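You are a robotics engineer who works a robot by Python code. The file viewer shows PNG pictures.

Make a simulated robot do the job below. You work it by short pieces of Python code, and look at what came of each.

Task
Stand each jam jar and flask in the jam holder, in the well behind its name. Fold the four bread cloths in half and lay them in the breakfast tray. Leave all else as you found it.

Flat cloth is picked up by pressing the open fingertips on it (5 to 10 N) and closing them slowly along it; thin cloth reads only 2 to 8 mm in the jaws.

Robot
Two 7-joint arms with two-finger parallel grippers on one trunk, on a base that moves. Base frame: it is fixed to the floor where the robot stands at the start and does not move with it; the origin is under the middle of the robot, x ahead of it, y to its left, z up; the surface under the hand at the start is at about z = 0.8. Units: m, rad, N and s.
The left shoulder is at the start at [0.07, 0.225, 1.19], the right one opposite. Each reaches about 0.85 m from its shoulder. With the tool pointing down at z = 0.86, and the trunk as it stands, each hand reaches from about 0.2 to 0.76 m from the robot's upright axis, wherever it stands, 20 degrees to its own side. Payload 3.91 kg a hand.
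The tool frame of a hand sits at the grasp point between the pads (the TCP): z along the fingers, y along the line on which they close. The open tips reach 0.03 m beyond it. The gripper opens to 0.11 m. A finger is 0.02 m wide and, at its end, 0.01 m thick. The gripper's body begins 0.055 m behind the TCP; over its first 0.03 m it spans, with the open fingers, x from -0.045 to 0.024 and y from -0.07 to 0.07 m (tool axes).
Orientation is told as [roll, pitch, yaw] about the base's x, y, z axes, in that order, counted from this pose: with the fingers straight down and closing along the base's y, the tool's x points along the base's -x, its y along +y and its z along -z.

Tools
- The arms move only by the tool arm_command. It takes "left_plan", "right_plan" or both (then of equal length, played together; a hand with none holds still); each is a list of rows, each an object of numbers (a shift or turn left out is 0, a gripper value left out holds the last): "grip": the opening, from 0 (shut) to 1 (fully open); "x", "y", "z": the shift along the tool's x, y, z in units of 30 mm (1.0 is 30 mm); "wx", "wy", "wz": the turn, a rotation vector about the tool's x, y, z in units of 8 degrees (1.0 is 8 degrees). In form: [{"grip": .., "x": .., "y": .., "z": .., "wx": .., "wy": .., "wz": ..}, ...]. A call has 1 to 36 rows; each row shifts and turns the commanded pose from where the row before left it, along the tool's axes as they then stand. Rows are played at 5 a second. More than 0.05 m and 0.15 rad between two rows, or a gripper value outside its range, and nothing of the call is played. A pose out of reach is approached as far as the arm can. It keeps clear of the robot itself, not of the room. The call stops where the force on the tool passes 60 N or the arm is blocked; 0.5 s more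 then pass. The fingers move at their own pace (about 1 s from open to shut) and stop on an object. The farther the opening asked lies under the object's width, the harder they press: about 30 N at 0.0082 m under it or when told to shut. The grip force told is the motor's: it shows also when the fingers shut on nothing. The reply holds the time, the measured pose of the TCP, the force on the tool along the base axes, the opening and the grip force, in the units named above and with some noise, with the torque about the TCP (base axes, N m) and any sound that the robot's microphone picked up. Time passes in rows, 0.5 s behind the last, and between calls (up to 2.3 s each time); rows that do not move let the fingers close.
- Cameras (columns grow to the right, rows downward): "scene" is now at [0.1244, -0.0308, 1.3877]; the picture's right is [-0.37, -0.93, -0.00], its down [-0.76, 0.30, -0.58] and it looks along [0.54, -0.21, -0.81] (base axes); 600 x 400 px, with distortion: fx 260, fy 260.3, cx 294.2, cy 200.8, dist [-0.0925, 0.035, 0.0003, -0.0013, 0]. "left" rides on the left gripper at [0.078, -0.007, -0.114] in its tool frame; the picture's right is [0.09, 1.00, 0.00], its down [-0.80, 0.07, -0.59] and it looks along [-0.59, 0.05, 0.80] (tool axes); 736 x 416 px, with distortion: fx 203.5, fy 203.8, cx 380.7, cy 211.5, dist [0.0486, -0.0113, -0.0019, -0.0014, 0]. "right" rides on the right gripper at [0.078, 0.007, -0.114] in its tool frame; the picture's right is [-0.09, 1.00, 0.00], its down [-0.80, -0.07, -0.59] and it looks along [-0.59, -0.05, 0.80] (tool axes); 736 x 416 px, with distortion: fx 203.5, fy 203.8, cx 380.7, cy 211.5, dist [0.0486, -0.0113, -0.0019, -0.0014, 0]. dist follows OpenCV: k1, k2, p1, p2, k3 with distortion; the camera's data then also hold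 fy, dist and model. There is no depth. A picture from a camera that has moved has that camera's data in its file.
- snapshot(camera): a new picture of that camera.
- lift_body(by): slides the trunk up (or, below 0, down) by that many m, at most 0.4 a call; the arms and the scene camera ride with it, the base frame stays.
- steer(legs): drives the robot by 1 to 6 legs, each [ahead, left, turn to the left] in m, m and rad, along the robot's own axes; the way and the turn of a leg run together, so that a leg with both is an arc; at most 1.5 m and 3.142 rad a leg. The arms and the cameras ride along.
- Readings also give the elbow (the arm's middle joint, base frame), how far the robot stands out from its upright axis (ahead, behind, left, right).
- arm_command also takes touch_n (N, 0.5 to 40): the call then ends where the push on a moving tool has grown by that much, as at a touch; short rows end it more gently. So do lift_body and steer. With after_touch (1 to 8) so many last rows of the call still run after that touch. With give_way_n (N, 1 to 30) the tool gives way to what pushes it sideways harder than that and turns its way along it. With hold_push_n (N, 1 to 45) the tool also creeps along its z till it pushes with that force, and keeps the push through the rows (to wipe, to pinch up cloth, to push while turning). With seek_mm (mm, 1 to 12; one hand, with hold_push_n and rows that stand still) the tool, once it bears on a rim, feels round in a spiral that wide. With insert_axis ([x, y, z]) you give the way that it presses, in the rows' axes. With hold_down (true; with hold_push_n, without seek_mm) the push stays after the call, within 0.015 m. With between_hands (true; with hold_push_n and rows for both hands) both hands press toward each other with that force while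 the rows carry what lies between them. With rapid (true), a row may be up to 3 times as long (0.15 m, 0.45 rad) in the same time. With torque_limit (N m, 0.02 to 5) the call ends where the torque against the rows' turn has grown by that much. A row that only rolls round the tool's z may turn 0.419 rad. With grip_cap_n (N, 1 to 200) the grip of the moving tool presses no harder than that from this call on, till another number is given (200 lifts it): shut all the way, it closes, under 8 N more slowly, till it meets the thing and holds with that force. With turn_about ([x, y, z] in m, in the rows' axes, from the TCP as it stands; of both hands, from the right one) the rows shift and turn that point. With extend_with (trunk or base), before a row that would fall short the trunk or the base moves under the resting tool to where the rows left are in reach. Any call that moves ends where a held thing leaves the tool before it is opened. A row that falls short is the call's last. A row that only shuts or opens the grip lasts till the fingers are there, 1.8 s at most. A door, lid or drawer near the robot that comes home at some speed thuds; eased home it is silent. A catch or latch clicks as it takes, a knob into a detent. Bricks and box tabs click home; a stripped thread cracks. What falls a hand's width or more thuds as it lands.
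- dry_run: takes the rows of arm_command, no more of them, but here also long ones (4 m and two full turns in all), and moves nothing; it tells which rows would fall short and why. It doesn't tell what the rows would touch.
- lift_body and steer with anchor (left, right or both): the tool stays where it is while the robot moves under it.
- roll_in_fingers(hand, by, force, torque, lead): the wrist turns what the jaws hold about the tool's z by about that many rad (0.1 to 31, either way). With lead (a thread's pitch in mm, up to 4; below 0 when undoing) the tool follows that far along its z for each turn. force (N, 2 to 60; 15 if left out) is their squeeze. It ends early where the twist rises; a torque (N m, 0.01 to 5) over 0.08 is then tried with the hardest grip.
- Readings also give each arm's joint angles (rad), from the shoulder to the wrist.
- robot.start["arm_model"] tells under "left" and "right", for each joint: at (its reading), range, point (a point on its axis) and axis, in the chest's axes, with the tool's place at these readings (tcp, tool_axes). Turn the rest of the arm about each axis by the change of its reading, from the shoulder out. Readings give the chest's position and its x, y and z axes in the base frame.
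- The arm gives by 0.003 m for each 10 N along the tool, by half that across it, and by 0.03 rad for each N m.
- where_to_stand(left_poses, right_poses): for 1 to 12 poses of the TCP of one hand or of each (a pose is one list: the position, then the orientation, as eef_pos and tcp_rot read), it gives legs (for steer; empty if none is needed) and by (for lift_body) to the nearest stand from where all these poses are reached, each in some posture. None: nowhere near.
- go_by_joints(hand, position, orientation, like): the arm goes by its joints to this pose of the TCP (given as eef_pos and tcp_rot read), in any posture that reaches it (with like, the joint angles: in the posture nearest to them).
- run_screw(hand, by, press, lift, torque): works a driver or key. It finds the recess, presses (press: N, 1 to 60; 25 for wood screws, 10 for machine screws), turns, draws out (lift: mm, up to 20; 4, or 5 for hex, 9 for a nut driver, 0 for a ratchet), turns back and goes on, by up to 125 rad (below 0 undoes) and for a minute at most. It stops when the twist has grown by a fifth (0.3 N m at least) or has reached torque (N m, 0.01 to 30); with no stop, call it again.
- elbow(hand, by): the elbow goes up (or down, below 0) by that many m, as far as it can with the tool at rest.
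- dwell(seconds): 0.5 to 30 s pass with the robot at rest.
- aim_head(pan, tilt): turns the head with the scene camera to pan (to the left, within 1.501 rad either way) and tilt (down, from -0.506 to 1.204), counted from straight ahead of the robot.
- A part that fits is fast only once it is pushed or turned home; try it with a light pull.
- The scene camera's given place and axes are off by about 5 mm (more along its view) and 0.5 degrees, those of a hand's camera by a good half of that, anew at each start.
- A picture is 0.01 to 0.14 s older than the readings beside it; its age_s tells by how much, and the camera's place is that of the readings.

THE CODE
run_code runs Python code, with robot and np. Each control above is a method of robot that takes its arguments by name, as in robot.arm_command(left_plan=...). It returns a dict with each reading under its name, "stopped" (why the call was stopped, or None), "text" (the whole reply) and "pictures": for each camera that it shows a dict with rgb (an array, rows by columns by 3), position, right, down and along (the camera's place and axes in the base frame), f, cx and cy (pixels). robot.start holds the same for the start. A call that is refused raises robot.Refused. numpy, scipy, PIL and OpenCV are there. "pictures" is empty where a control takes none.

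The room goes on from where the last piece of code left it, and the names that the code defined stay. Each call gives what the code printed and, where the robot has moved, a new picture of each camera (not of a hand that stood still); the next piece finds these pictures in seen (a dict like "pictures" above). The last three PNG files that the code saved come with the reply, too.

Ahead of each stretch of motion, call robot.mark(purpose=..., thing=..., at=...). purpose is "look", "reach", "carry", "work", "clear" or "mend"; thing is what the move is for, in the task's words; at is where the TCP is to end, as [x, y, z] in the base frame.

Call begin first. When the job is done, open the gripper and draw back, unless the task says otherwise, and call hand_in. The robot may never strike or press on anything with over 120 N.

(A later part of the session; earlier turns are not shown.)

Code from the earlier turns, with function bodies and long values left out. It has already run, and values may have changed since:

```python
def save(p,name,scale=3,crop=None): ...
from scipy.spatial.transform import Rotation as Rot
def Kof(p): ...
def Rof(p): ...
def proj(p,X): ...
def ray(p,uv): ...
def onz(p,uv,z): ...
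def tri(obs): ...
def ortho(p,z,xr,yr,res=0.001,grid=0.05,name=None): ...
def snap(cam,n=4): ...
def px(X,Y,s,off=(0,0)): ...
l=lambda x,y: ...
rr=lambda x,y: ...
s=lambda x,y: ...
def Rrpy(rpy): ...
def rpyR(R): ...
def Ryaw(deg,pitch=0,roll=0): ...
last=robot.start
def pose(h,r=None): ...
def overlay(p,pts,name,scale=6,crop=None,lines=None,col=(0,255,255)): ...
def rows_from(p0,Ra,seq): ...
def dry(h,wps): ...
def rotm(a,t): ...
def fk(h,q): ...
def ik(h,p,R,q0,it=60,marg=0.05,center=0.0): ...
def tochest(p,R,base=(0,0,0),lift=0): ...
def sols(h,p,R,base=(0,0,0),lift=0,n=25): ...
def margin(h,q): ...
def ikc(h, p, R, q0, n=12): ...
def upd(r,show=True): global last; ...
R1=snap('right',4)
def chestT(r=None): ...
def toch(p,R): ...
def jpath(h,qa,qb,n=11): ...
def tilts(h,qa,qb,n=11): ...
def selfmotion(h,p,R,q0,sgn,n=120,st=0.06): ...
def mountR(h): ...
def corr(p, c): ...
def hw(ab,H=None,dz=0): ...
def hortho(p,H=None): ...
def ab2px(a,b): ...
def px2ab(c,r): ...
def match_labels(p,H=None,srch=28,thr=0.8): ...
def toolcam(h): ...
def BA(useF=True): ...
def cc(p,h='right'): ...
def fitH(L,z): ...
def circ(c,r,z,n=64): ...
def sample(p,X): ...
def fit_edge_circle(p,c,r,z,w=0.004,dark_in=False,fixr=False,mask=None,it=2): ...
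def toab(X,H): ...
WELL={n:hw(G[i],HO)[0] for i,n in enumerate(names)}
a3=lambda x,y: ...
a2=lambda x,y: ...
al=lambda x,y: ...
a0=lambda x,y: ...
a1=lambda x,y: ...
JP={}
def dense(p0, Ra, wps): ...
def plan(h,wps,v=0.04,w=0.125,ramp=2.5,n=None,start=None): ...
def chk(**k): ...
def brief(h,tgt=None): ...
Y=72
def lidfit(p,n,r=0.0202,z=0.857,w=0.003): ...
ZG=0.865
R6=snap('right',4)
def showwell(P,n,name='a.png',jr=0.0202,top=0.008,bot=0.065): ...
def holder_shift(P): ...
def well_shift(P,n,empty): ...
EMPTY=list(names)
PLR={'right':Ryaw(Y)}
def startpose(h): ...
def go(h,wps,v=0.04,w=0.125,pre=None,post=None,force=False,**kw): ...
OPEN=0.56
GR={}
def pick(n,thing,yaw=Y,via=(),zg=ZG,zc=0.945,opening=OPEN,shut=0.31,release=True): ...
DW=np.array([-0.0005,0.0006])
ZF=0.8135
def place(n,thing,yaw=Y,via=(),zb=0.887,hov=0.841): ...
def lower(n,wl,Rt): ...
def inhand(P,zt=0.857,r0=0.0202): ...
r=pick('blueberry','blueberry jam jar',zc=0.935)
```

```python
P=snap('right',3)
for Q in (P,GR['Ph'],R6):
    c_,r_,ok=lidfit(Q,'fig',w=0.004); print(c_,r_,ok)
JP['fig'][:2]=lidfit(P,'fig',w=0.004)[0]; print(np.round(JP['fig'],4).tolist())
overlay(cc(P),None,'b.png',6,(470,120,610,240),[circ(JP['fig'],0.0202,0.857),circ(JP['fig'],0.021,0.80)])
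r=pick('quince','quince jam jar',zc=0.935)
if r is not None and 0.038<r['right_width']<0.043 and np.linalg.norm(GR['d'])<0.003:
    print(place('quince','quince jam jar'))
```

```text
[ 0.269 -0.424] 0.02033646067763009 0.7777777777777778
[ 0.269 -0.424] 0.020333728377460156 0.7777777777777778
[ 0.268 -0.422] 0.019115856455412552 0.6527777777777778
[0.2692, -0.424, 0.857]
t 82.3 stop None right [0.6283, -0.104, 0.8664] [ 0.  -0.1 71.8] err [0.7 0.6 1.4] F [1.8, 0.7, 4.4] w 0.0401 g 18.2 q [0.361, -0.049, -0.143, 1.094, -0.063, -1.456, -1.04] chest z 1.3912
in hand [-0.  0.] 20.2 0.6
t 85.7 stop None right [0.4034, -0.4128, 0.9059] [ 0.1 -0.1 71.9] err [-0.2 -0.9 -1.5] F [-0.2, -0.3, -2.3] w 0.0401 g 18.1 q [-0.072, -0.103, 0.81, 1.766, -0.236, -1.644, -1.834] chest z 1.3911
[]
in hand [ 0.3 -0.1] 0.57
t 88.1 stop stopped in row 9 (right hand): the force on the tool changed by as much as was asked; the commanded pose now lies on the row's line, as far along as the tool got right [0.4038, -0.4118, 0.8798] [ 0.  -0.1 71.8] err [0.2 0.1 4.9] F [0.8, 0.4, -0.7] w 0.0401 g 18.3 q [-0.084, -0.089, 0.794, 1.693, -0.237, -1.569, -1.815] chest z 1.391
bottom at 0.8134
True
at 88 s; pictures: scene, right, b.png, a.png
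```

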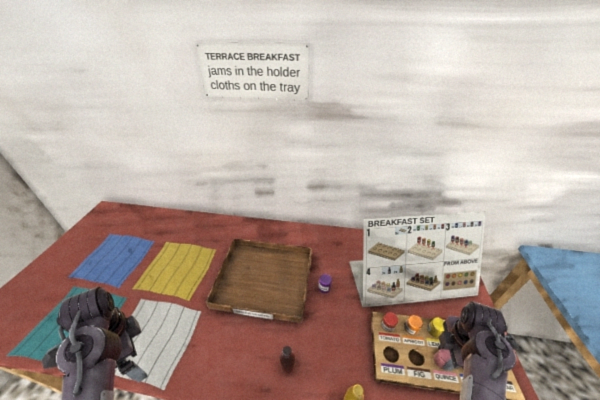

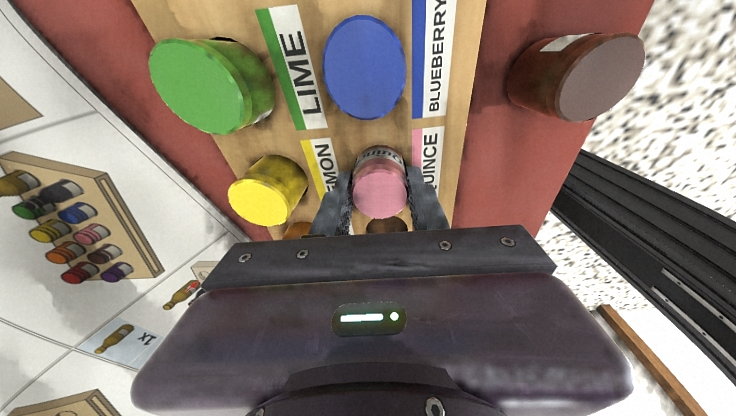

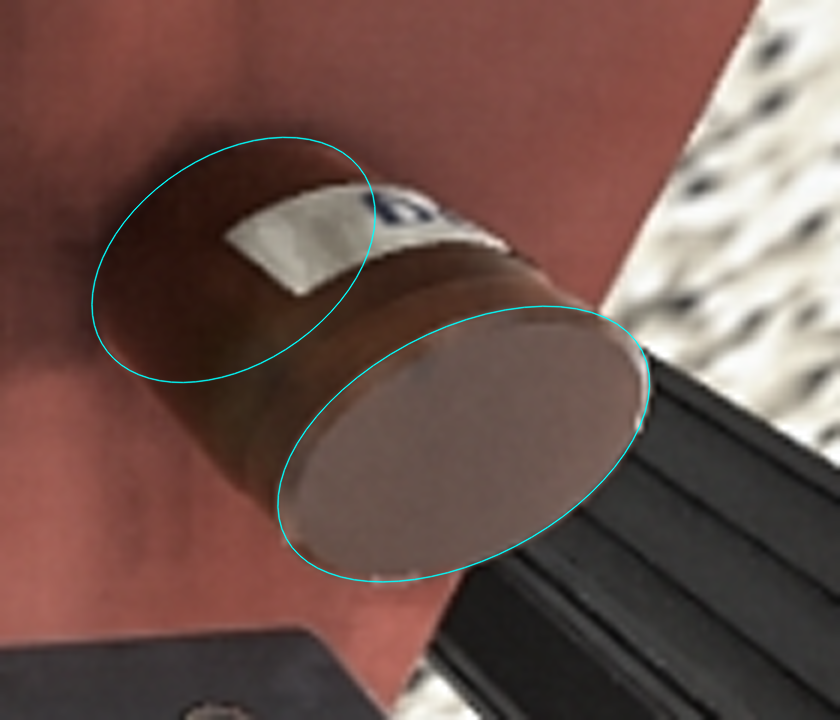

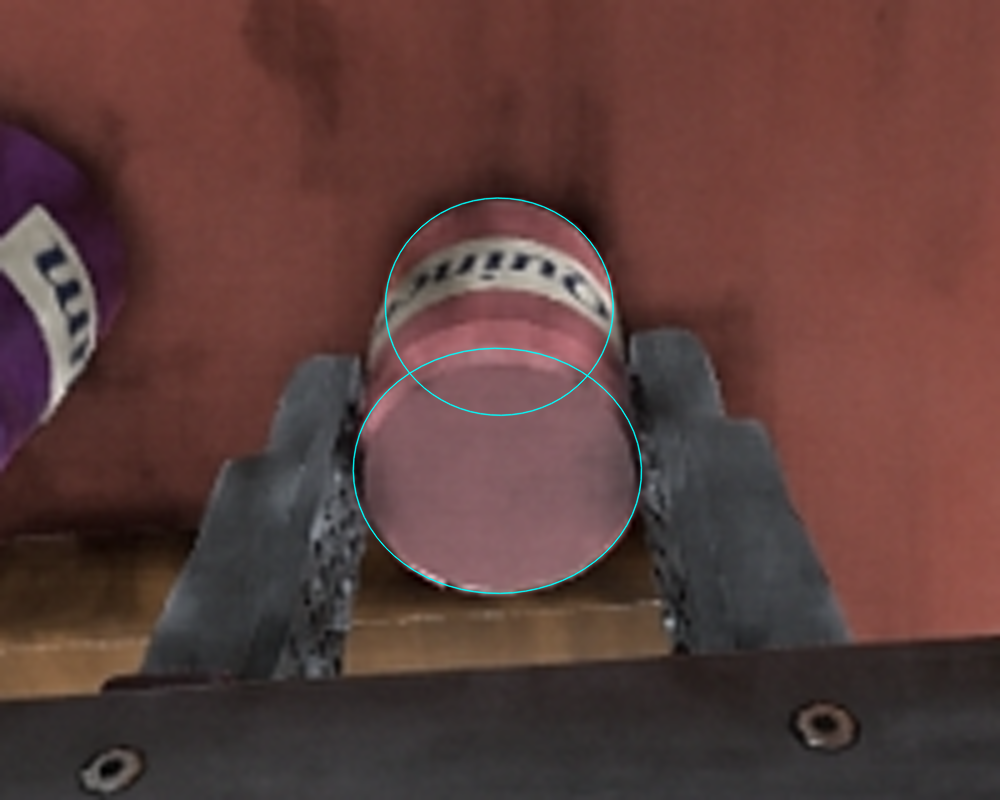

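```python
P=snap('right',3); c_,r_,ok=lidfit(P,'fig',w=0.003); print(c_,r_,ok); JP['fig'][:2]=0.5*(JP['fig'][:2]+c_)
p,R=pose('right'); j=JP['fig']
for yaw in (72,50,30,0,-20):
    wps=[((p[0],p[1],0.925),PLR['right'],OPEN,0.03),((j[0],j[1],0.925),Ryaw(yaw),OPEN,0.03),((j[0],j[1],ZG),Ryaw(yaw),OPEN)]
    rows,seq=plan('right',wps); print(yaw,len(rows),chk(right_plan=rows)[:250])
    print('   ',ikc('right',*toch((j[0],j[1],ZG),Ryaw(yaw)),last['right_joint angles']))
```

```text
[ 0.268 -0.422] 0.01909944347854513 0.8472222222222222
72 8 right hand would fall short: row 6, 7, 8 (row 6: the arm would meet the robot's body; short by 0.01 m and 0.0 rad; another posture of the arm reaches the last pose; with extend_with the robot looks for a place from which the rows are in reach)
    (array([-0.158, -0.198,  1.244,  1.756, -1.05 , -1.471, -1.459]), 0.0)
50 9 right hand would fall short: row 8 (row 8: the arm would meet the robot's body; short by 0.011 m and 0.0 rad; another posture of the arm reaches the last pose; with extend_with the robot looks for a place from which the rows are in reach)
    (array([-0.157, -0.2  ,  1.245,  1.757, -1.043, -1.472, -1.083]), 0.0)
30 11 right hand would fall short: row 11 (row 11: the arm would meet the robot's body; short by 0.01 m and 0.0 rad; another posture of the arm reaches the last pose; with extend_with the robot looks for a place from which the rows are in reach)
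    (array([-0.157, -0.201,  1.244,  1.758, -1.038, -1.472, -0.737]), 0.0)
0 15 right hand would fall short: row 15 (row 15: the arm would meet the robot's body; short by 0.01 m and 0.0 rad; another posture of the arm reaches the last pose; with extend_with the robot looks for a place from which the rows are in reach)
    (array([-0.087, -0.259,  0.966,  1.776,  0.927, -1.479, -1.912]), 0.0)
-20 18 right hand would fall short: row 18 (row 18: the arm would meet the robot's body; short by 0.01 m and 0.0 rad; another posture of the arm reaches the last pose; with extend_with the robot looks for a place from which the rows are in reach)
    (array([-0.082, -0.256,  0.966,  1.772,  0.951, -1.478, -1.586]), 0.0)
at 88 s; pictures: scene
```

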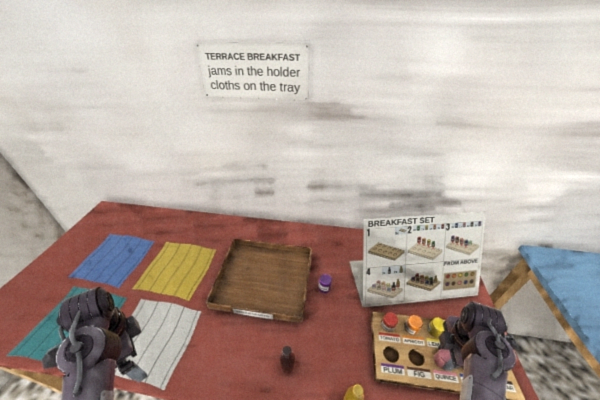

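```python
def Rlean(yaw,t): return Ryaw(yaw)@Rot.from_euler('y',t,degrees=True).as_matrix()
for yaw,t in ((72,5),(72,-5),(72,8),(72,-8),(72,12),(72,-12),(50,8),(50,-8)):
    Q=Rlean(yaw,t); wl=WELL['fig']
    wps=[((p[0],p[1],0.925),PLR['right'],OPEN,0.03),((j[0],j[1],0.925),Q,OPEN,0.03),((j[0],j[1],ZG),Q,OPEN)]
    rows,seq=plan('right',wps)
    rows2,_=plan('right',[((j[0],j[1],0.952),Q,None,0.03),((wl[0],wl[1],0.952),Q,None,0.03),((wl[0],wl[1],0.875),Q,None)],start=seq[-1][:2])
    print(yaw,t,Q[:,2],len(rows),chk(right_plan=rows+rows2)[:170])
```

```text
72 5 [-0.027 -0.083 -0.996] 8 right hand would fall short: row 6, 7, 8 (row 6: the arm would meet the robot's body; short by 0.011 m and 0.0 rad; another posture of the arm reaches the last pose; with
72 -5 [ 0.027  0.083 -0.996] 8 right hand would fall short: row 6, 7, 8 (row 6: the arm would meet the robot's body; short by 0.011 m and 0.0 rad; another posture of the arm reaches the last pose; with
72 8 [-0.043 -0.132 -0.99 ] 8 right hand would fall short: row 6, 7, 8 (row 6: the arm would meet the robot's body; short by 0.011 m and 0.0 rad; another posture of the arm reaches the last pose; with
72 -8 [ 0.043  0.132 -0.99 ] 8 right hand would fall short: row 6, 7, 8 (row 6: the arm would meet the robot's body; short by 0.008 m and 0.0 rad; another posture of the arm reaches the last pose; with
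72 12 [-0.064 -0.198 -0.978] 8 right hand would fall short: row 12 (row 12: the arm would meet the robot's body; short by 0.033 m and 0.0 rad; another posture of the arm reaches the last pose; with ext
72 -12 [ 0.064  0.198 -0.978] 8 right hand would fall short: row 7, 8 (row 7: the arm would meet the robot's body; short by 0.017 m and 0.0 rad; another posture of the arm reaches the last pose; with ex
50 8 [-0.089 -0.107 -0.99 ] 9 right hand would fall short: row 9 (row 9: the arm would meet the robot's body; short by 0.009 m and 0.0 rad; another posture of the arm reaches the last pose; with exten
50 -8 [ 0.089  0.107 -0.99 ] 9 right hand would fall short: row 8, 9 (row 8: the arm would meet the robot's body; short by 0.011 m and 0.0 rad; another posture of the arm reaches the last pose; with ex
at 88 s; pictures: scene
```

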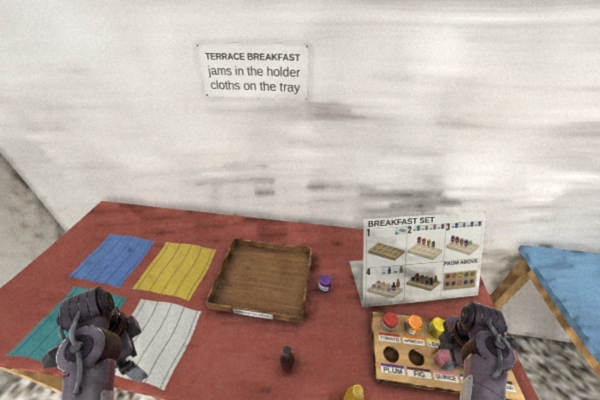

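```python
r=pick('plum','plum jam jar',yaw=35,zc=0.94,via=[((0.56,-0.21,0.94),Ryaw(48),OPEN,0.06)])
if r is not None and 0.038<r['right_width']<0.043 and np.linalg.norm(GR['d'])<0.003:
    print(place('plum','plum jam jar',zb=0.86,via=[((0.50,-0.195,0.925),Ryaw(62),None,0.06)]))
```

```text
t 93.9 stop None right [0.702, -0.1501, 0.8649] [ 0.1  0.2 35. ] err [ 0.4  0.7 -0.1] F [1.3, 2.0, -0.6] w 0.0403 g 20.5 q [0.702, -0.056, -0.021, 0.59, 0.112, -1.292, -0.667] chest z 1.3911
in hand [1.9 1.3] 20.2 0.58
t 97.4 stop None right [0.4442, -0.2808, 0.9046] [-0.2 -0.1 72.3] err [-1.1 -0.2 -1.3] F [0.8, -0.2, -1.8] w 0.0403 g 20.7 q [-0.22, -0.099, 0.368, 1.869, -0.155, -1.623, -1.489] chest z 1.3909
[('fig', [-0.8, 0.3], 0.87)]
in hand [0.3 1.2] 0.47
t 99.7 stop stopped in row 9 (right hand): the force on the tool changed by as much as was asked; the commanded pose now lies on the row's line, as far along as the tool got right [0.4455, -0.2801, 0.878] [-0.1 -0.1 71.8] err [0.4 0.7 4.6] F [-0.2, 1.0, -1.8] w 0.0403 g 20.8 q [-0.218, -0.082, 0.356, 1.787, -0.152, -1.552, -1.468] chest z 1.3909
bottom at 0.8131
True
at 100 s; pictures: scene, right, a.png
```

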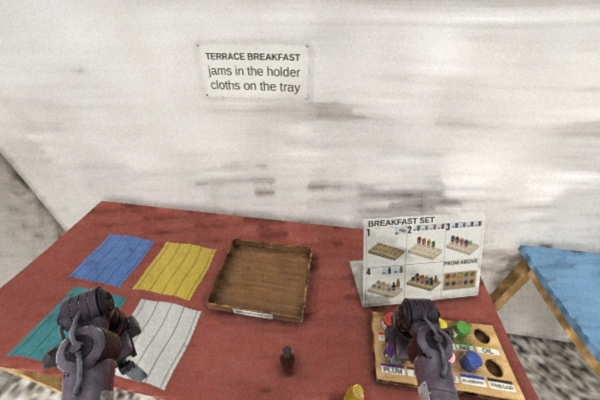

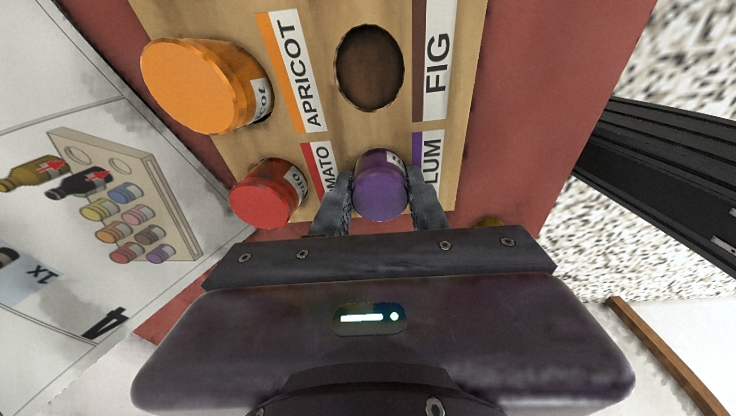

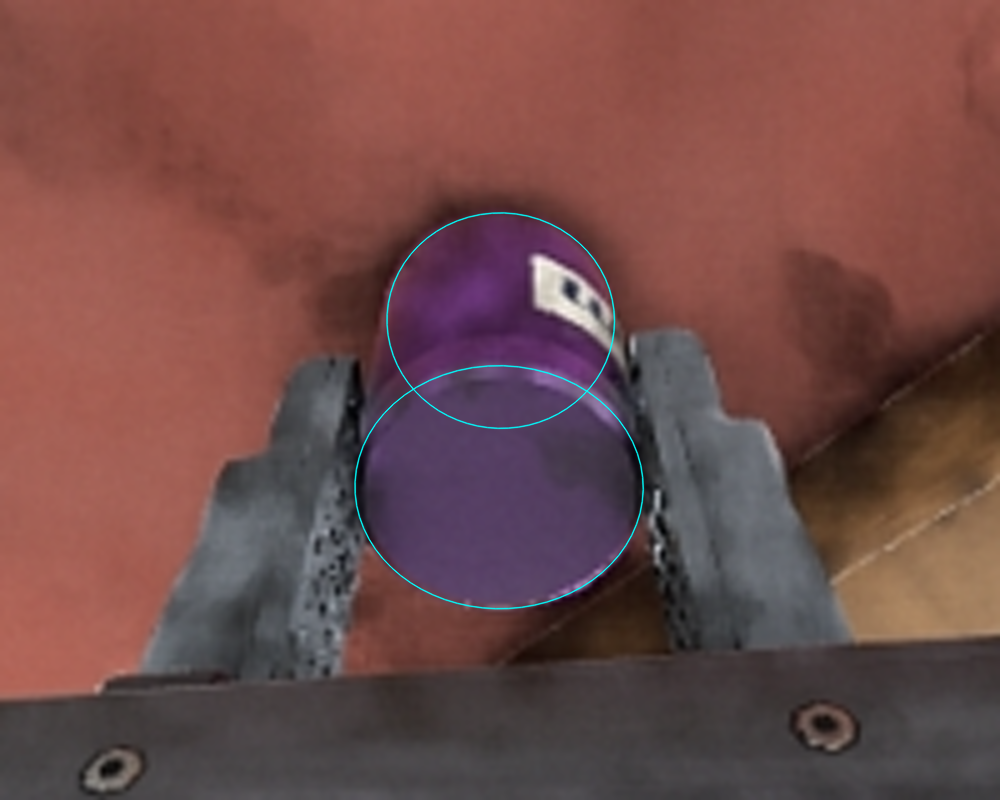

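```python
j=JP['fig']; p,R=pose('right')
robot.mark(purpose='reach',thing='fig jam jar',at=[float(j[0]),float(j[1]),ZG])
go('right',[((p[0],p[1],0.93),PLR['right'],OPEN)],pre=[dict(grip=OPEN)])
r=upd(robot.steer(legs=[[0,0,-0.305]])); print(r['robot x, y, heading'],r['chest position'],r['chest axes'])
PLR['right']=pose('right')[1]
P=snap('right',3); print(lidfit(P,'fig',w=0.003),JP['fig'])
overlay(cc(R1),None,'a.png',8,(540,40,700,170),[circ(JP[n],r_,z_) for n in('oil','vinegar') for r_,z_ in ((0.021,0.8),(0.021,0.85),(0.021,0.865),(0.012,0.905))])
p,R=pose('right')
wps=[((j[0],j[1],0.925),Ryaw(Y-15),OPEN,0.03),((j[0],j[1],ZG),Ryaw(Y-15),OPEN)]
rows,seq=plan('right',wps); print(chk(right_plan=rows))
```

```text
t 101.3 stop None right [0.445, -0.2804, 0.9302] [-0.1 -0.1 71.8] err [-0.5 -0.3  0.2] F [-0.5, -0.2, -2.2] w 0.0614 g 0.0 q [-0.208, -0.11, 0.377, 1.934, -0.166, -1.696, -1.48] chest z 1.3909
t 102.5 stopped: None
  left [0.5803, 0.2321, 0.9804] [  0.    0.1 -77.6] F [-0.7, 0.7, 0.1] w 0.11 g 0.1 q [-0.033, 0.023, 0.255, 1.876, 0.108, -1.85, -1.405]
  right [0.3293, -0.3766, 0.9294] [-0.1 -0.2 54.2] F [0.4, -0.1, -0.5] w 0.0614 g 0.1 q [-0.208, -0.112, 0.379, 1.932, -0.166, -1.696, -1.482]
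[0.0792, 0.044, -0.308] [0.0825, 0.0426, 1.3909] [[0.9532, -0.3024, -0.0024], [0.3024, 0.9532, 0.0009], [0.002, -0.0016, 1.0]]
(array([ 0.268, -0.423]), np.float64(0.019233617524517767), np.float64(0.7777777777777778)) [ 0.268 -0.423  0.857]
every row is in reach
at 103 s; pictures: scene, right, left, a.png
```

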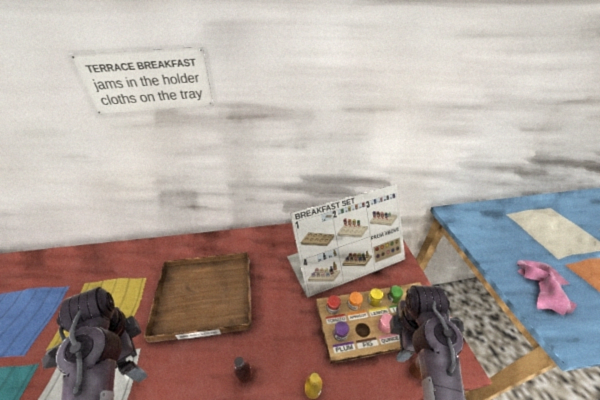

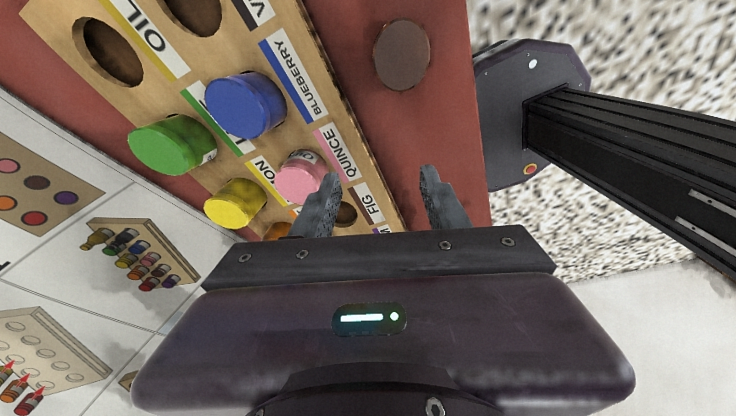

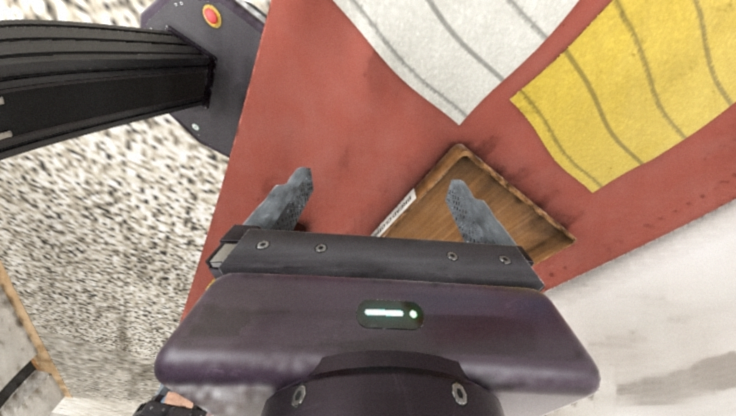

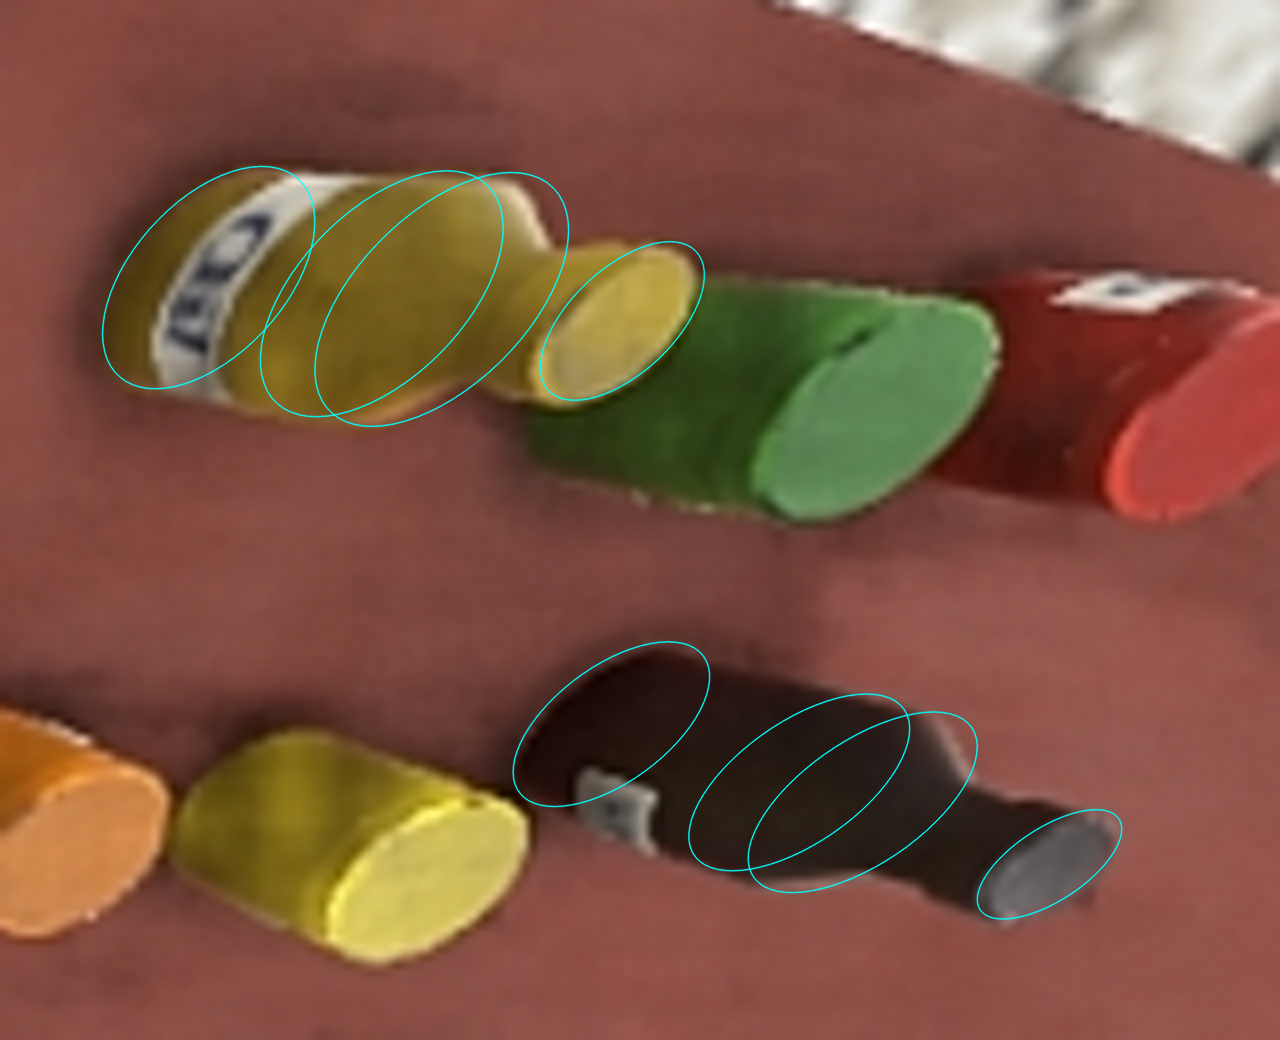

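```python
L3=snap('left',4); S5=snap('scene',6)
def grasp_only(n,wps,shut=0.31,v=0.04):
    j=JP[n]
    r=go('right',wps,v=v,post=[dict(grip=shut)])
    if r is None: return None
    P=snap('right',3); p,R=pose('right')
    d,r_,ok=inhand(P,j[2]); print('in hand',np.round(d*1000,1),round(ok,2))
    GR.update(n=n,bot=p[2]-0.80,top=p[2]-j[2],d=R[:2,:2].T@d,P=P)
    overlay(cc(P),None,'a.png',5,(280,100,480,260),[circ(p[:2]+d,r_,j[2]),circ(p[:2]+d,0.021,0.80)])
    return r
j=JP['fig']
r=grasp_only('fig',[((j[0],j[1],0.92),Ryaw(58),OPEN,0.025),((j[0],j[1],ZG),Ryaw(58),OPEN)])
if r is not None and 0.038<r['right_width']<0.043 and np.linalg.norm(GR['d'])<0.003:
    print(place('fig','fig jam jar'))
```

```text
t 105.5 stop None right [0.2689, -0.4221, 0.8656] [ 0.2  0.2 58.1] err [0.4 1.1 0.6] F [1.2, -0.1, 1.5] w 0.0398 g 17.7 q [-0.225, -0.138, 0.606, 1.778, -0.244, -1.515, -1.695] chest z 1.391
in hand [-0.5 -1.2] 0.65
t 108.0 stop None right [0.4251, -0.3441, 0.906] [ 0.1 -0.1 72. ] err [ 0.1 -0.3 -0.6] F [-0.8, 0.5, -0.2] w 0.0398 g 17.9 q [-0.003, -0.024, 0.187, 1.651, -0.29, -1.646, -1.461] chest z 1.3909
[]
in hand [-0.2 -0.8] 0.64
t 110.3 stop stopped in row 9 (right hand): the force on the tool changed by as much as was asked; the commanded pose now lies on the row's line, as far along as the tool got right [0.4251, -0.3435, 0.8799] [ 0.1  0.2 71.9] err [0.1 0.3 5.8] F [0.8, 0.2, 0.2] w 0.0398 g 18.0 q [-0.005, 0.002, 0.161, 1.578, -0.284, -1.571, -1.438] chest z 1.3909
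bottom at 0.8143
True
at 110 s; pictures: scene, right, a.png
```

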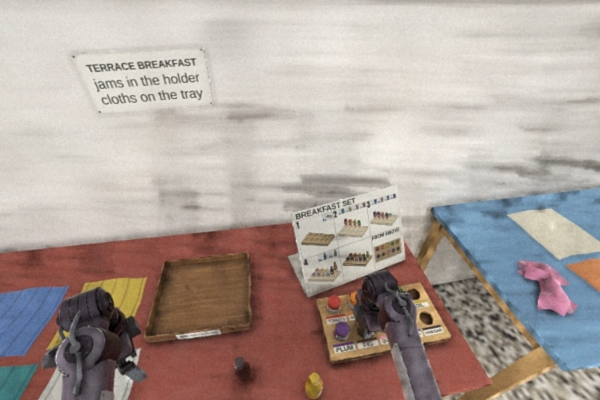

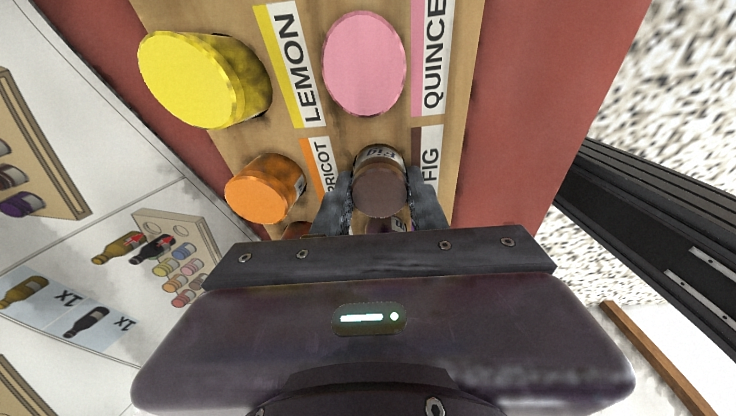

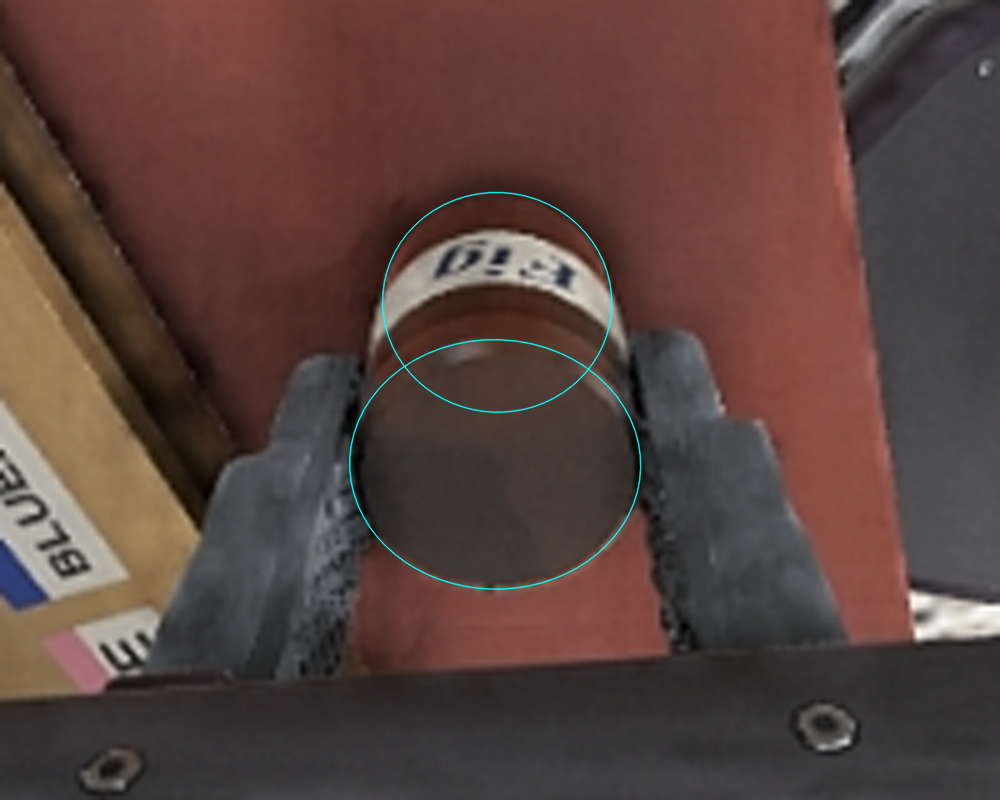

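```python
def pickflask(n,thing,yaw=Y,zc=0.95,via=()):
    j=JP[n]; p,R=pose('right'); zg=0.869
    robot.mark(purpose='reach',thing=thing,at=[float(j[0]),float(j[1]),zg])
    wps=[((p[0],p[1],zc),PLR['right'],OPEN,0.02)]+list(via)+[((j[0],j[1],zc),Ryaw(yaw),OPEN,0.02),((j[0],j[1],zg),Ryaw(yaw),OPEN)]
    r=go('right',wps,pre=[dict(grip=OPEN)],post=[dict(grip=0.30)])
    if r is None: return None
    P=snap('right',4); p,R=pose('right')
    GR.update(n=n,bot=p[2]-0.80,top=p[2]-j[2],d=R[:2,:2].T@(j[:2]-p[:2])*np.array([1,0]),P=P); print(GR['d'])
    overlay(cc(P),None,'a.png',8,(300,120,460,250),[circ(p,0.012,j[2]),circ(p,0.021,0.80),circ(p,0.021,0.855)])
    return r
r=pickflask('vinegar','vinegar flask')
```

```text
NOT MOVED: right hand would fall short: row 13 (row 13: the arm would meet the robot's body; short by 0.012 m and 0.0 rad; another posture of the arm reaches the last pose; with extend_with the robot looks for a place from which the rows are in reach)
at 110 s; pictures: scene
```

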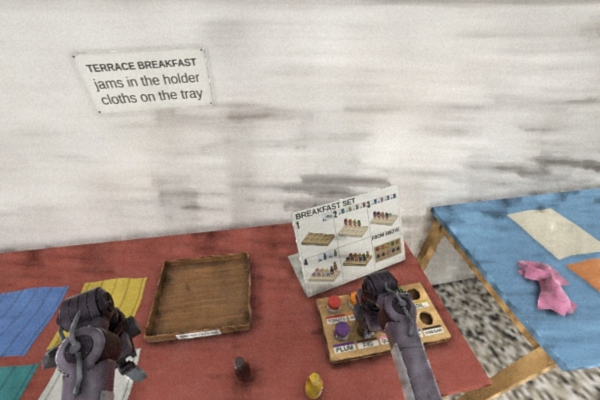

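```python
j=JP['vinegar']; p,R=pose('right'); wl=WELL['vinegar']
for yaw,zc in ((72,0.945),(85,0.95),(60,0.95),(95,0.95)):
    wps=[((p[0],p[1],zc),PLR['right'],OPEN,0.02),((j[0],j[1],zc),Ryaw(yaw),OPEN,0.02),((j[0],j[1],0.869),Ryaw(yaw),OPEN)]
    rows,seq=plan('right',wps); print(yaw,len(rows),[np.round(s_[0],3).tolist() for s_ in seq[10:14]],chk(right_plan=rows)[:150])
print(ikc('right',*toch((j[0],j[1],0.95),Ryaw(72)),last['right_joint angles']))
```

```text
72 15 [[0.471, -0.03, 0.945], [0.477, 0.006, 0.939], [0.477, 0.01, 0.903], [0.477, 0.01, 0.878]] right hand would fall short: row 12 (row 12: the arm would meet the robot's body; short by 0.011 m and 0.0 rad; another posture of the arm reaches the
85 15 [[0.472, -0.027, 0.95], [0.477, 0.008, 0.941], [0.477, 0.01, 0.904], [0.477, 0.01, 0.879]] right hand would fall short: row 12 (row 12: the arm would meet the robot's body; short by 0.02 m and 0.017 rad; another posture of the arm reaches th
60 15 [[0.472, -0.027, 0.95], [0.477, 0.008, 0.941], [0.477, 0.01, 0.904], [0.477, 0.01, 0.879]] right hand would fall short: row 12 (row 12: the arm would meet the robot's body; short by 0.011 m and 0.0 rad; another posture of the arm reaches the
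95 15 [[0.472, -0.027, 0.95], [0.477, 0.008, 0.941], [0.477, 0.01, 0.904], [0.477, 0.01, 0.879]] right hand would fall short: row 12 (row 12: the arm would meet the robot's body; short by 0.023 m and 0.035 rad; another posture of the arm reaches t
(array([ 0.174, -0.147, -0.802,  1.501,  0.168, -1.728, -0.917]), 0.0)
at 110 s; pictures: scene
```

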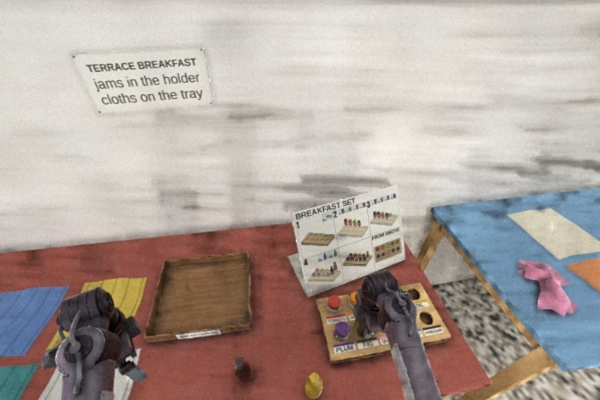

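```python
def pickflask(n,thing,yaw=Y,zc=0.935,via=(),back=0.09):
    j=JP[n]; p,R=pose('right'); zg=0.869; e=np.array([np.cos(np.radians(yaw)),np.sin(np.radians(yaw))])
    a=j[:2]-back*e
    robot.mark(purpose='reach',thing=thing,at=[float(j[0]),float(j[1]),zg])
    wps=[((p[0],p[1],zc),PLR['right'],0.6,0.02)]+list(via)+[((a[0],a[1],min(zc,0.93)),Ryaw(yaw),0.6,0.04),((j[0],j[1],zg+0.012),Ryaw(yaw),0.6,0.01),((j[0],j[1],zg),Ryaw(yaw),0.6)]
    r=go('right',wps,v=0.035,pre=[dict(grip=OPEN)],post=[dict(),dict(grip=0.30)])
    if r is None: return None
    P=snap('right',4); p,R=pose('right')
    GR.update(n=n,bot=p[2]-0.80,top=p[2]-j[2],d=R[:2,:2].T@(j[:2]-p[:2])*np.array([1,0]),P=P); print(GR['d'])
    overlay(cc(P),None,'a.png',8,(300,120,460,250),[circ(p,0.012,j[2]),circ(p,0.021,0.80),circ(p,0.021,0.855)])
    return r
r=pickflask('vinegar','vinegar flask')
```

```text
NOT MOVED: right hand would fall short: row 15 (row 15: the arm would meet the robot's body; short by 0.011 m and 0.0 rad; another posture of the arm reaches the last pose; with extend_with the robot looks for a place from which the rows are in reach)
at 110 s; pictures: scene
```

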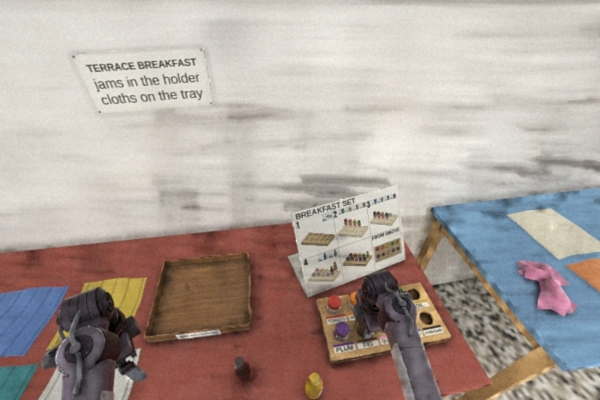

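```python
j=JP['vinegar']; p,R=pose('right'); wl=WELL['vinegar']
for yaw,t,v in ((72,0,0.022),(72,-8,0.04),(72,-12,0.04),(50,0,0.04),(30,0,0.04),(0,0,0.04)):
    Q=Rlean(yaw,t)
    wps=[((p[0],p[1],0.945),PLR['right'],OPEN,0.02),((j[0],j[1],0.945),Q,OPEN,0.02),((j[0],j[1],0.869),Q,OPEN)]
    rows,seq=plan('right',wps,v=v)
    rows2,_=plan('right',[((j[0]-0.01,j[1]-0.06,0.93),Q,None,0.03),((0.445,-0.17,0.957),Q,None,0.05),((wl[0],wl[1],0.957),Rlean(72,t),None,0.03),((wl[0],wl[1],0.88),Rlean(72,t),None)],start=seq[-1][:2],v=0.045)
    print(yaw,t,len(rows),len(rows2),chk(right_plan=(rows+rows2)[:36])[:170])
```

```text
72 0 25 17 right hand would fall short: row 21 (row 21: the arm would meet the robot's body; short by 0.019 m and 0.0 rad; another posture of the arm reaches the last pose; with ext
72 -8 15 17 right hand would fall short: row 12 (row 12: the arm would meet the robot's body; short by 0.037 m and 0.017 rad; another posture of the arm reaches the last pose; with e
72 -12 15 17 right hand would fall short: row 11, 12, 13, 14, 15, 23, 24, 25, 26, 27, 28, 29 (row 11: the arm would meet the robot's body; short by 0.019 m and 0.017 rad; another post
50 0 15 17 right hand would fall short: row 12, 13, 14, 15 (row 12: the arm would meet the robot's body; short by 0.006 m and 0.0 rad; another posture of the arm reaches the last po
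30 0 15 18 right hand would fall short: row 12, 13, 14, 15, 16, 17, 18, 19, 20 (row 12: the arm would meet the robot's body; short by 0.012 m and 0.035 rad; another posture of the a
0 0 16 20 right hand would fall short: row 10, 11, 12, 13, 31, 32, 33, 34, 35, 36 (row 10: the arm would meet the robot's body; short by 0.024 m and 0.087 rad; another posture of t
at 110 s; pictures: scene
```

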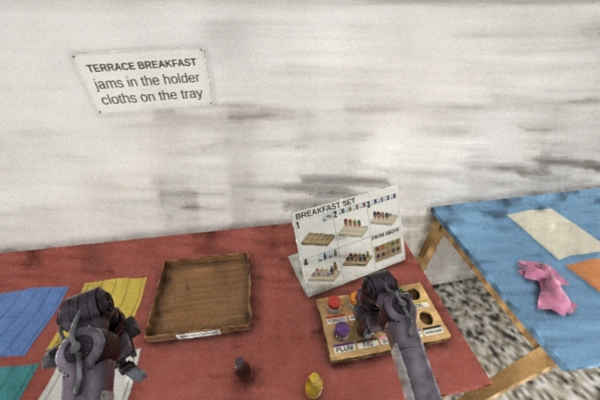

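```python
for yaw,t,v in ((72,4,0.04),(72,7,0.04),(72,10,0.04),(85,7,0.04)):
    Q=Rlean(yaw,t)
    wps=[((p[0],p[1],0.945),PLR['right'],OPEN,0.02),((j[0],j[1],0.945),Q,OPEN,0.02),((j[0],j[1],0.869),Q,OPEN)]
    rows,seq=plan('right',wps,v=v)
    rows2,_=plan('right',[((j[0],j[1],0.90),Q,None,0.02),((0.445,-0.17,0.957),Q,None,0.05),((wl[0],wl[1],0.957),Rlean(72,t),None,0.03),((wl[0],wl[1],0.88),Rlean(72,t),None)],start=seq[-1][:2],v=0.045)
    print(yaw,t,len(rows),len(rows2),chk(right_plan=(rows+rows2)[:36])[:170])
```

```text
72 4 15 18 right hand would fall short: row 12, 14, 15 (row 12: the arm would meet the robot's body; short by 0.011 m and 0.0 rad; another posture of the arm reaches the last pose; 
72 7 15 18 right hand would fall short: row 12, 13, 15 (row 12: the arm would meet the robot's body; short by 0.012 m and 0.0 rad; another posture of the arm reaches the last pose; 
72 10 15 18 right hand would fall short: row 12, 13, 15 (row 12: the arm would meet the robot's body; short by 0.017 m and 0.017 rad; another posture of the arm reaches the last pose
85 7 15 18 right hand would fall short: row 13, 14, 15 (row 13: the arm would meet the robot's body; short by 0.024 m and 0.0 rad; another posture of the arm reaches the last pose;
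at 110 s; pictures: scene
```

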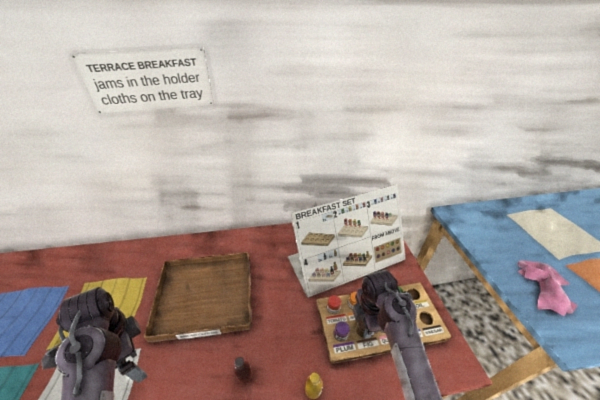

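```python
j=JP['vinegar']; p,R=pose('right')
robot.mark(purpose='reach',thing='vinegar flask',at=[float(j[0]),float(j[1]),0.869])
go('right',[((p[0],p[1],0.935),PLR['right'],OPEN)],pre=[dict(grip=OPEN)])
r=upd(robot.steer(legs=[[0.04,0.045,0]])); print(r['robot x, y, heading'],r['chest position'])
PLR['right']=pose('right')[1]
def grabflask(n,wps):
    j=JP[n]
    r=go('right',wps,post=[dict(grip=0.30)])
    if r is None: return None
    P=snap('right',4); p,R=pose('right')
    GR.update(n=n,bot=p[2]-0.80,top=p[2]-j[2],d=R[:2,:2].T@(j[:2]-p[:2])*np.array([1,0]),P=P); print(GR['d'])
    overlay(cc(P),None,'a.png',8,(300,120,460,250),[circ(p,0.012,j[2]),circ(p,0.021,0.80),circ(p,0.021,0.855)])
    return r
r=grabflask('vinegar',[((j[0],j[1],0.945),Ryaw(72),OPEN,0.03),((j[0],j[1],0.869),Ryaw(72),OPEN)])
```

```text
t 112.5 stop None right [0.4248, -0.344, 0.9346] [-0.2 -0.1 71.9] err [-0.3 -0.5 -0.4] F [1.5, 1.0, -1.1] w 0.0617 g 0.0 q [0.002, -0.049, 0.208, 1.73, -0.311, -1.721, -1.463] chest z 1.3909
t 114.1 stopped: None
  left [0.6346, 0.265, 0.9792] [ -0.1   0.  -77.6] F [1.7, -0.8, -0.3] w 0.11 g 0.0 q [-0.035, 0.021, 0.257, 1.88, 0.108, -1.85, -1.407]
  right [0.4788, -0.3123, 0.9347] [-0.1  0.  71.9] F [-1.1, -0.4, 1.4] w 0.0617 g 0.0 q [0.002, -0.049, 0.206, 1.731, -0.309, -1.724, -1.463]
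[0.1305, 0.0747, -0.304] [0.1384, 0.0754, 1.3909]
t 117.5 stop None right [0.4766, 0.0098, 0.8696] [-0.1  0.1 71.9] err [-0.7 -0.7  0.6] F [-0.5, -0.6, -0.5] w 0.0411 g 25.5 q [0.016, -0.003, -0.747, 1.527, -0.15, -1.538, -0.665] chest z 1.3909
[-0.001 -0.   ]
at 118 s; pictures: scene, right, left, a.png
```

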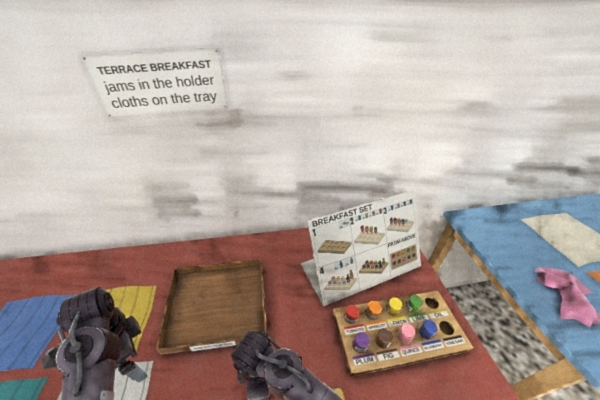

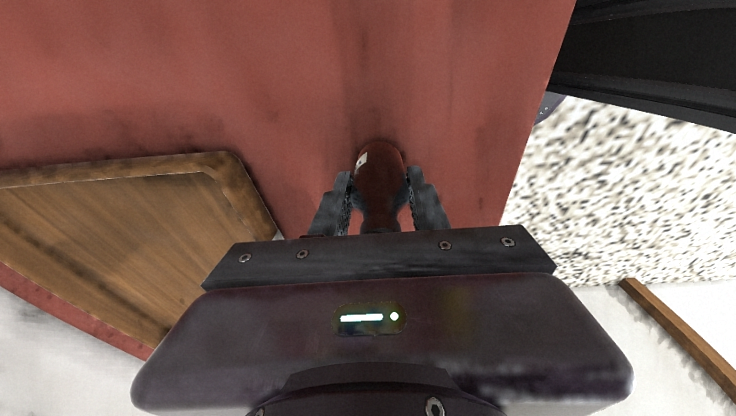

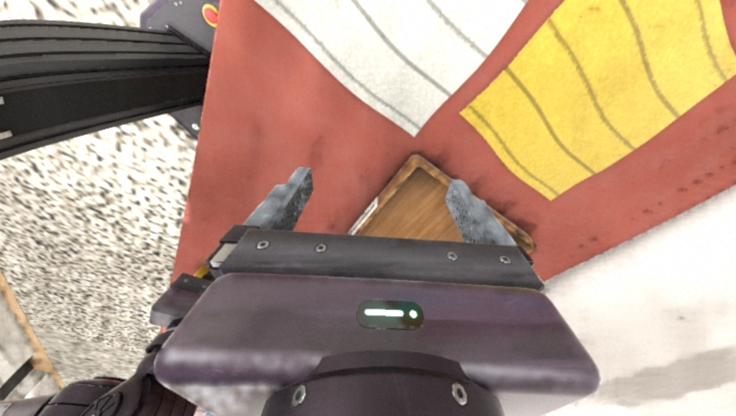

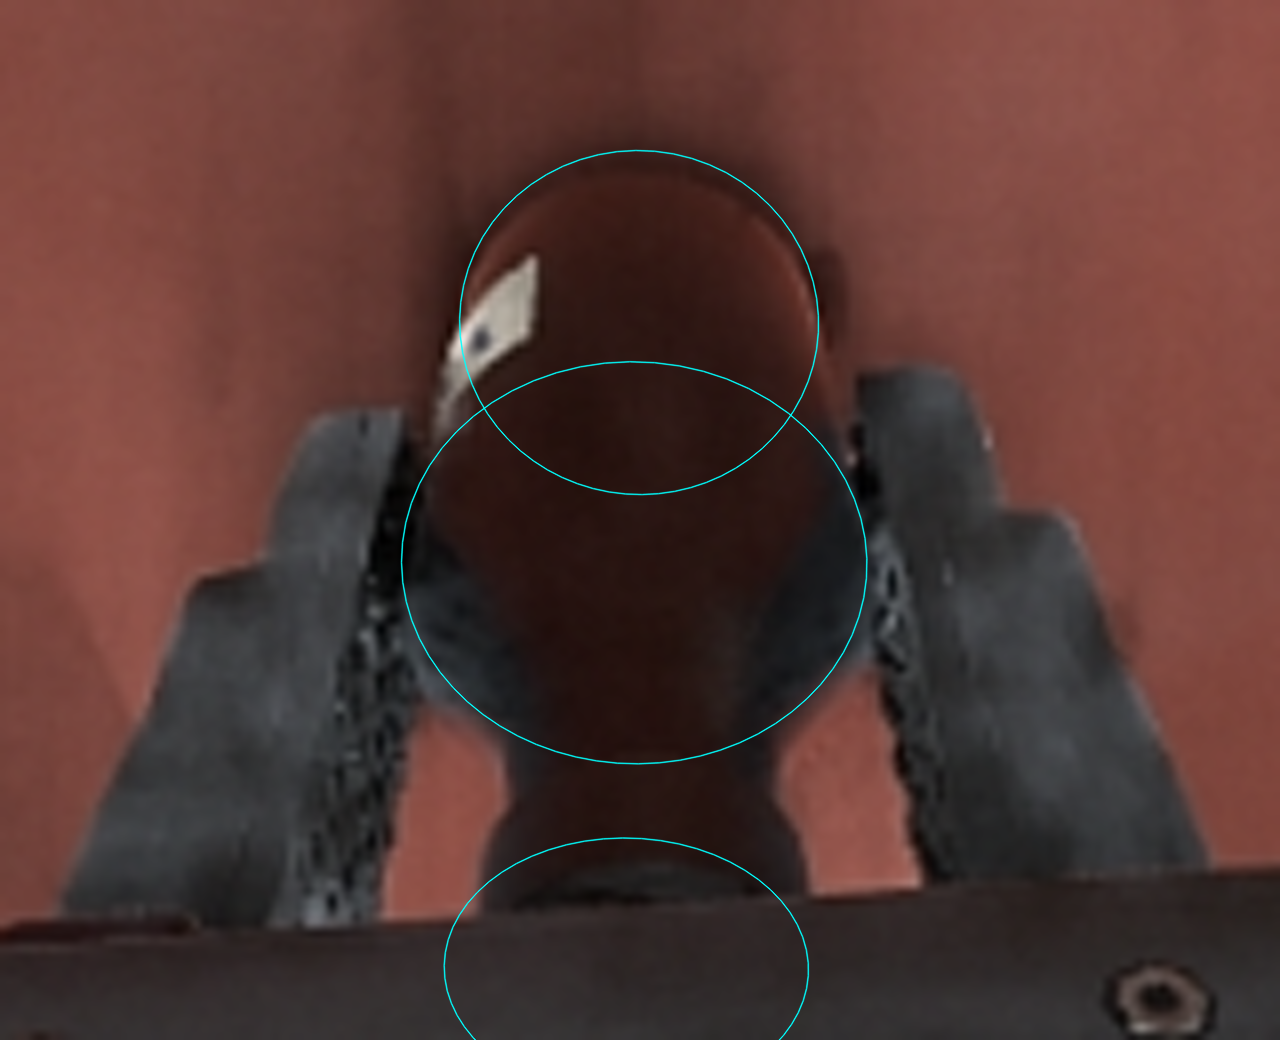

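```python
GR['d']=np.array([-0.0015,0.0])
def carryflask(n,thing,yaw=Y,via=(),zb=0.887,hov=0.840):
    p,R=pose('right'); b=GR['bot']; Rt=Ryaw(yaw); d=Rt[:2,:2]@GR['d']; wl=WELL[n][:2]+DW-d
    robot.mark(purpose='carry',thing=thing,at=[float(wl[0]),float(wl[1]),ZF+b])
    wps=list(via)+[((wl[0],wl[1],zb+b),Rt,None,0.025),((wl[0],wl[1],hov+b),Rt,None)]
    if go('right',wps) is None: return None
    P=snap('right',4); p,R=pose('right'); print(well_shift(P,n,EMPTY))
    overlay(cc(P),None,'a.png',8,(300,110,460,240),[circ(p[:2]+d,0.021,p[2]-b),circ(WELL[n][:2]+DW,0.0222,WELL[n][2])])
    return wl,Rt
p,R=pose('right')
res_=carryflask('vinegar','vinegar flask',via=[((p[0],p[1],0.915),Ryaw(72),None,0.03),((0.45,-0.16,0.957),Ryaw(72),None,0.06)])
```

```text
t 122.2 stop None right [0.3607, -0.5471, 0.9088] [-0.1  0.  71.9] err [ 0.  -0.4 -0.8] F [-0.3, 0.6, -2.1] w 0.0411 g 25.8 q [0.18, 0.157, 0.794, 1.377, -0.377, -1.614, -1.991] chest z 1.391
[('oil', [-0.4, 0.2], 0.89)]
at 122 s; pictures: scene, right, a.png
```

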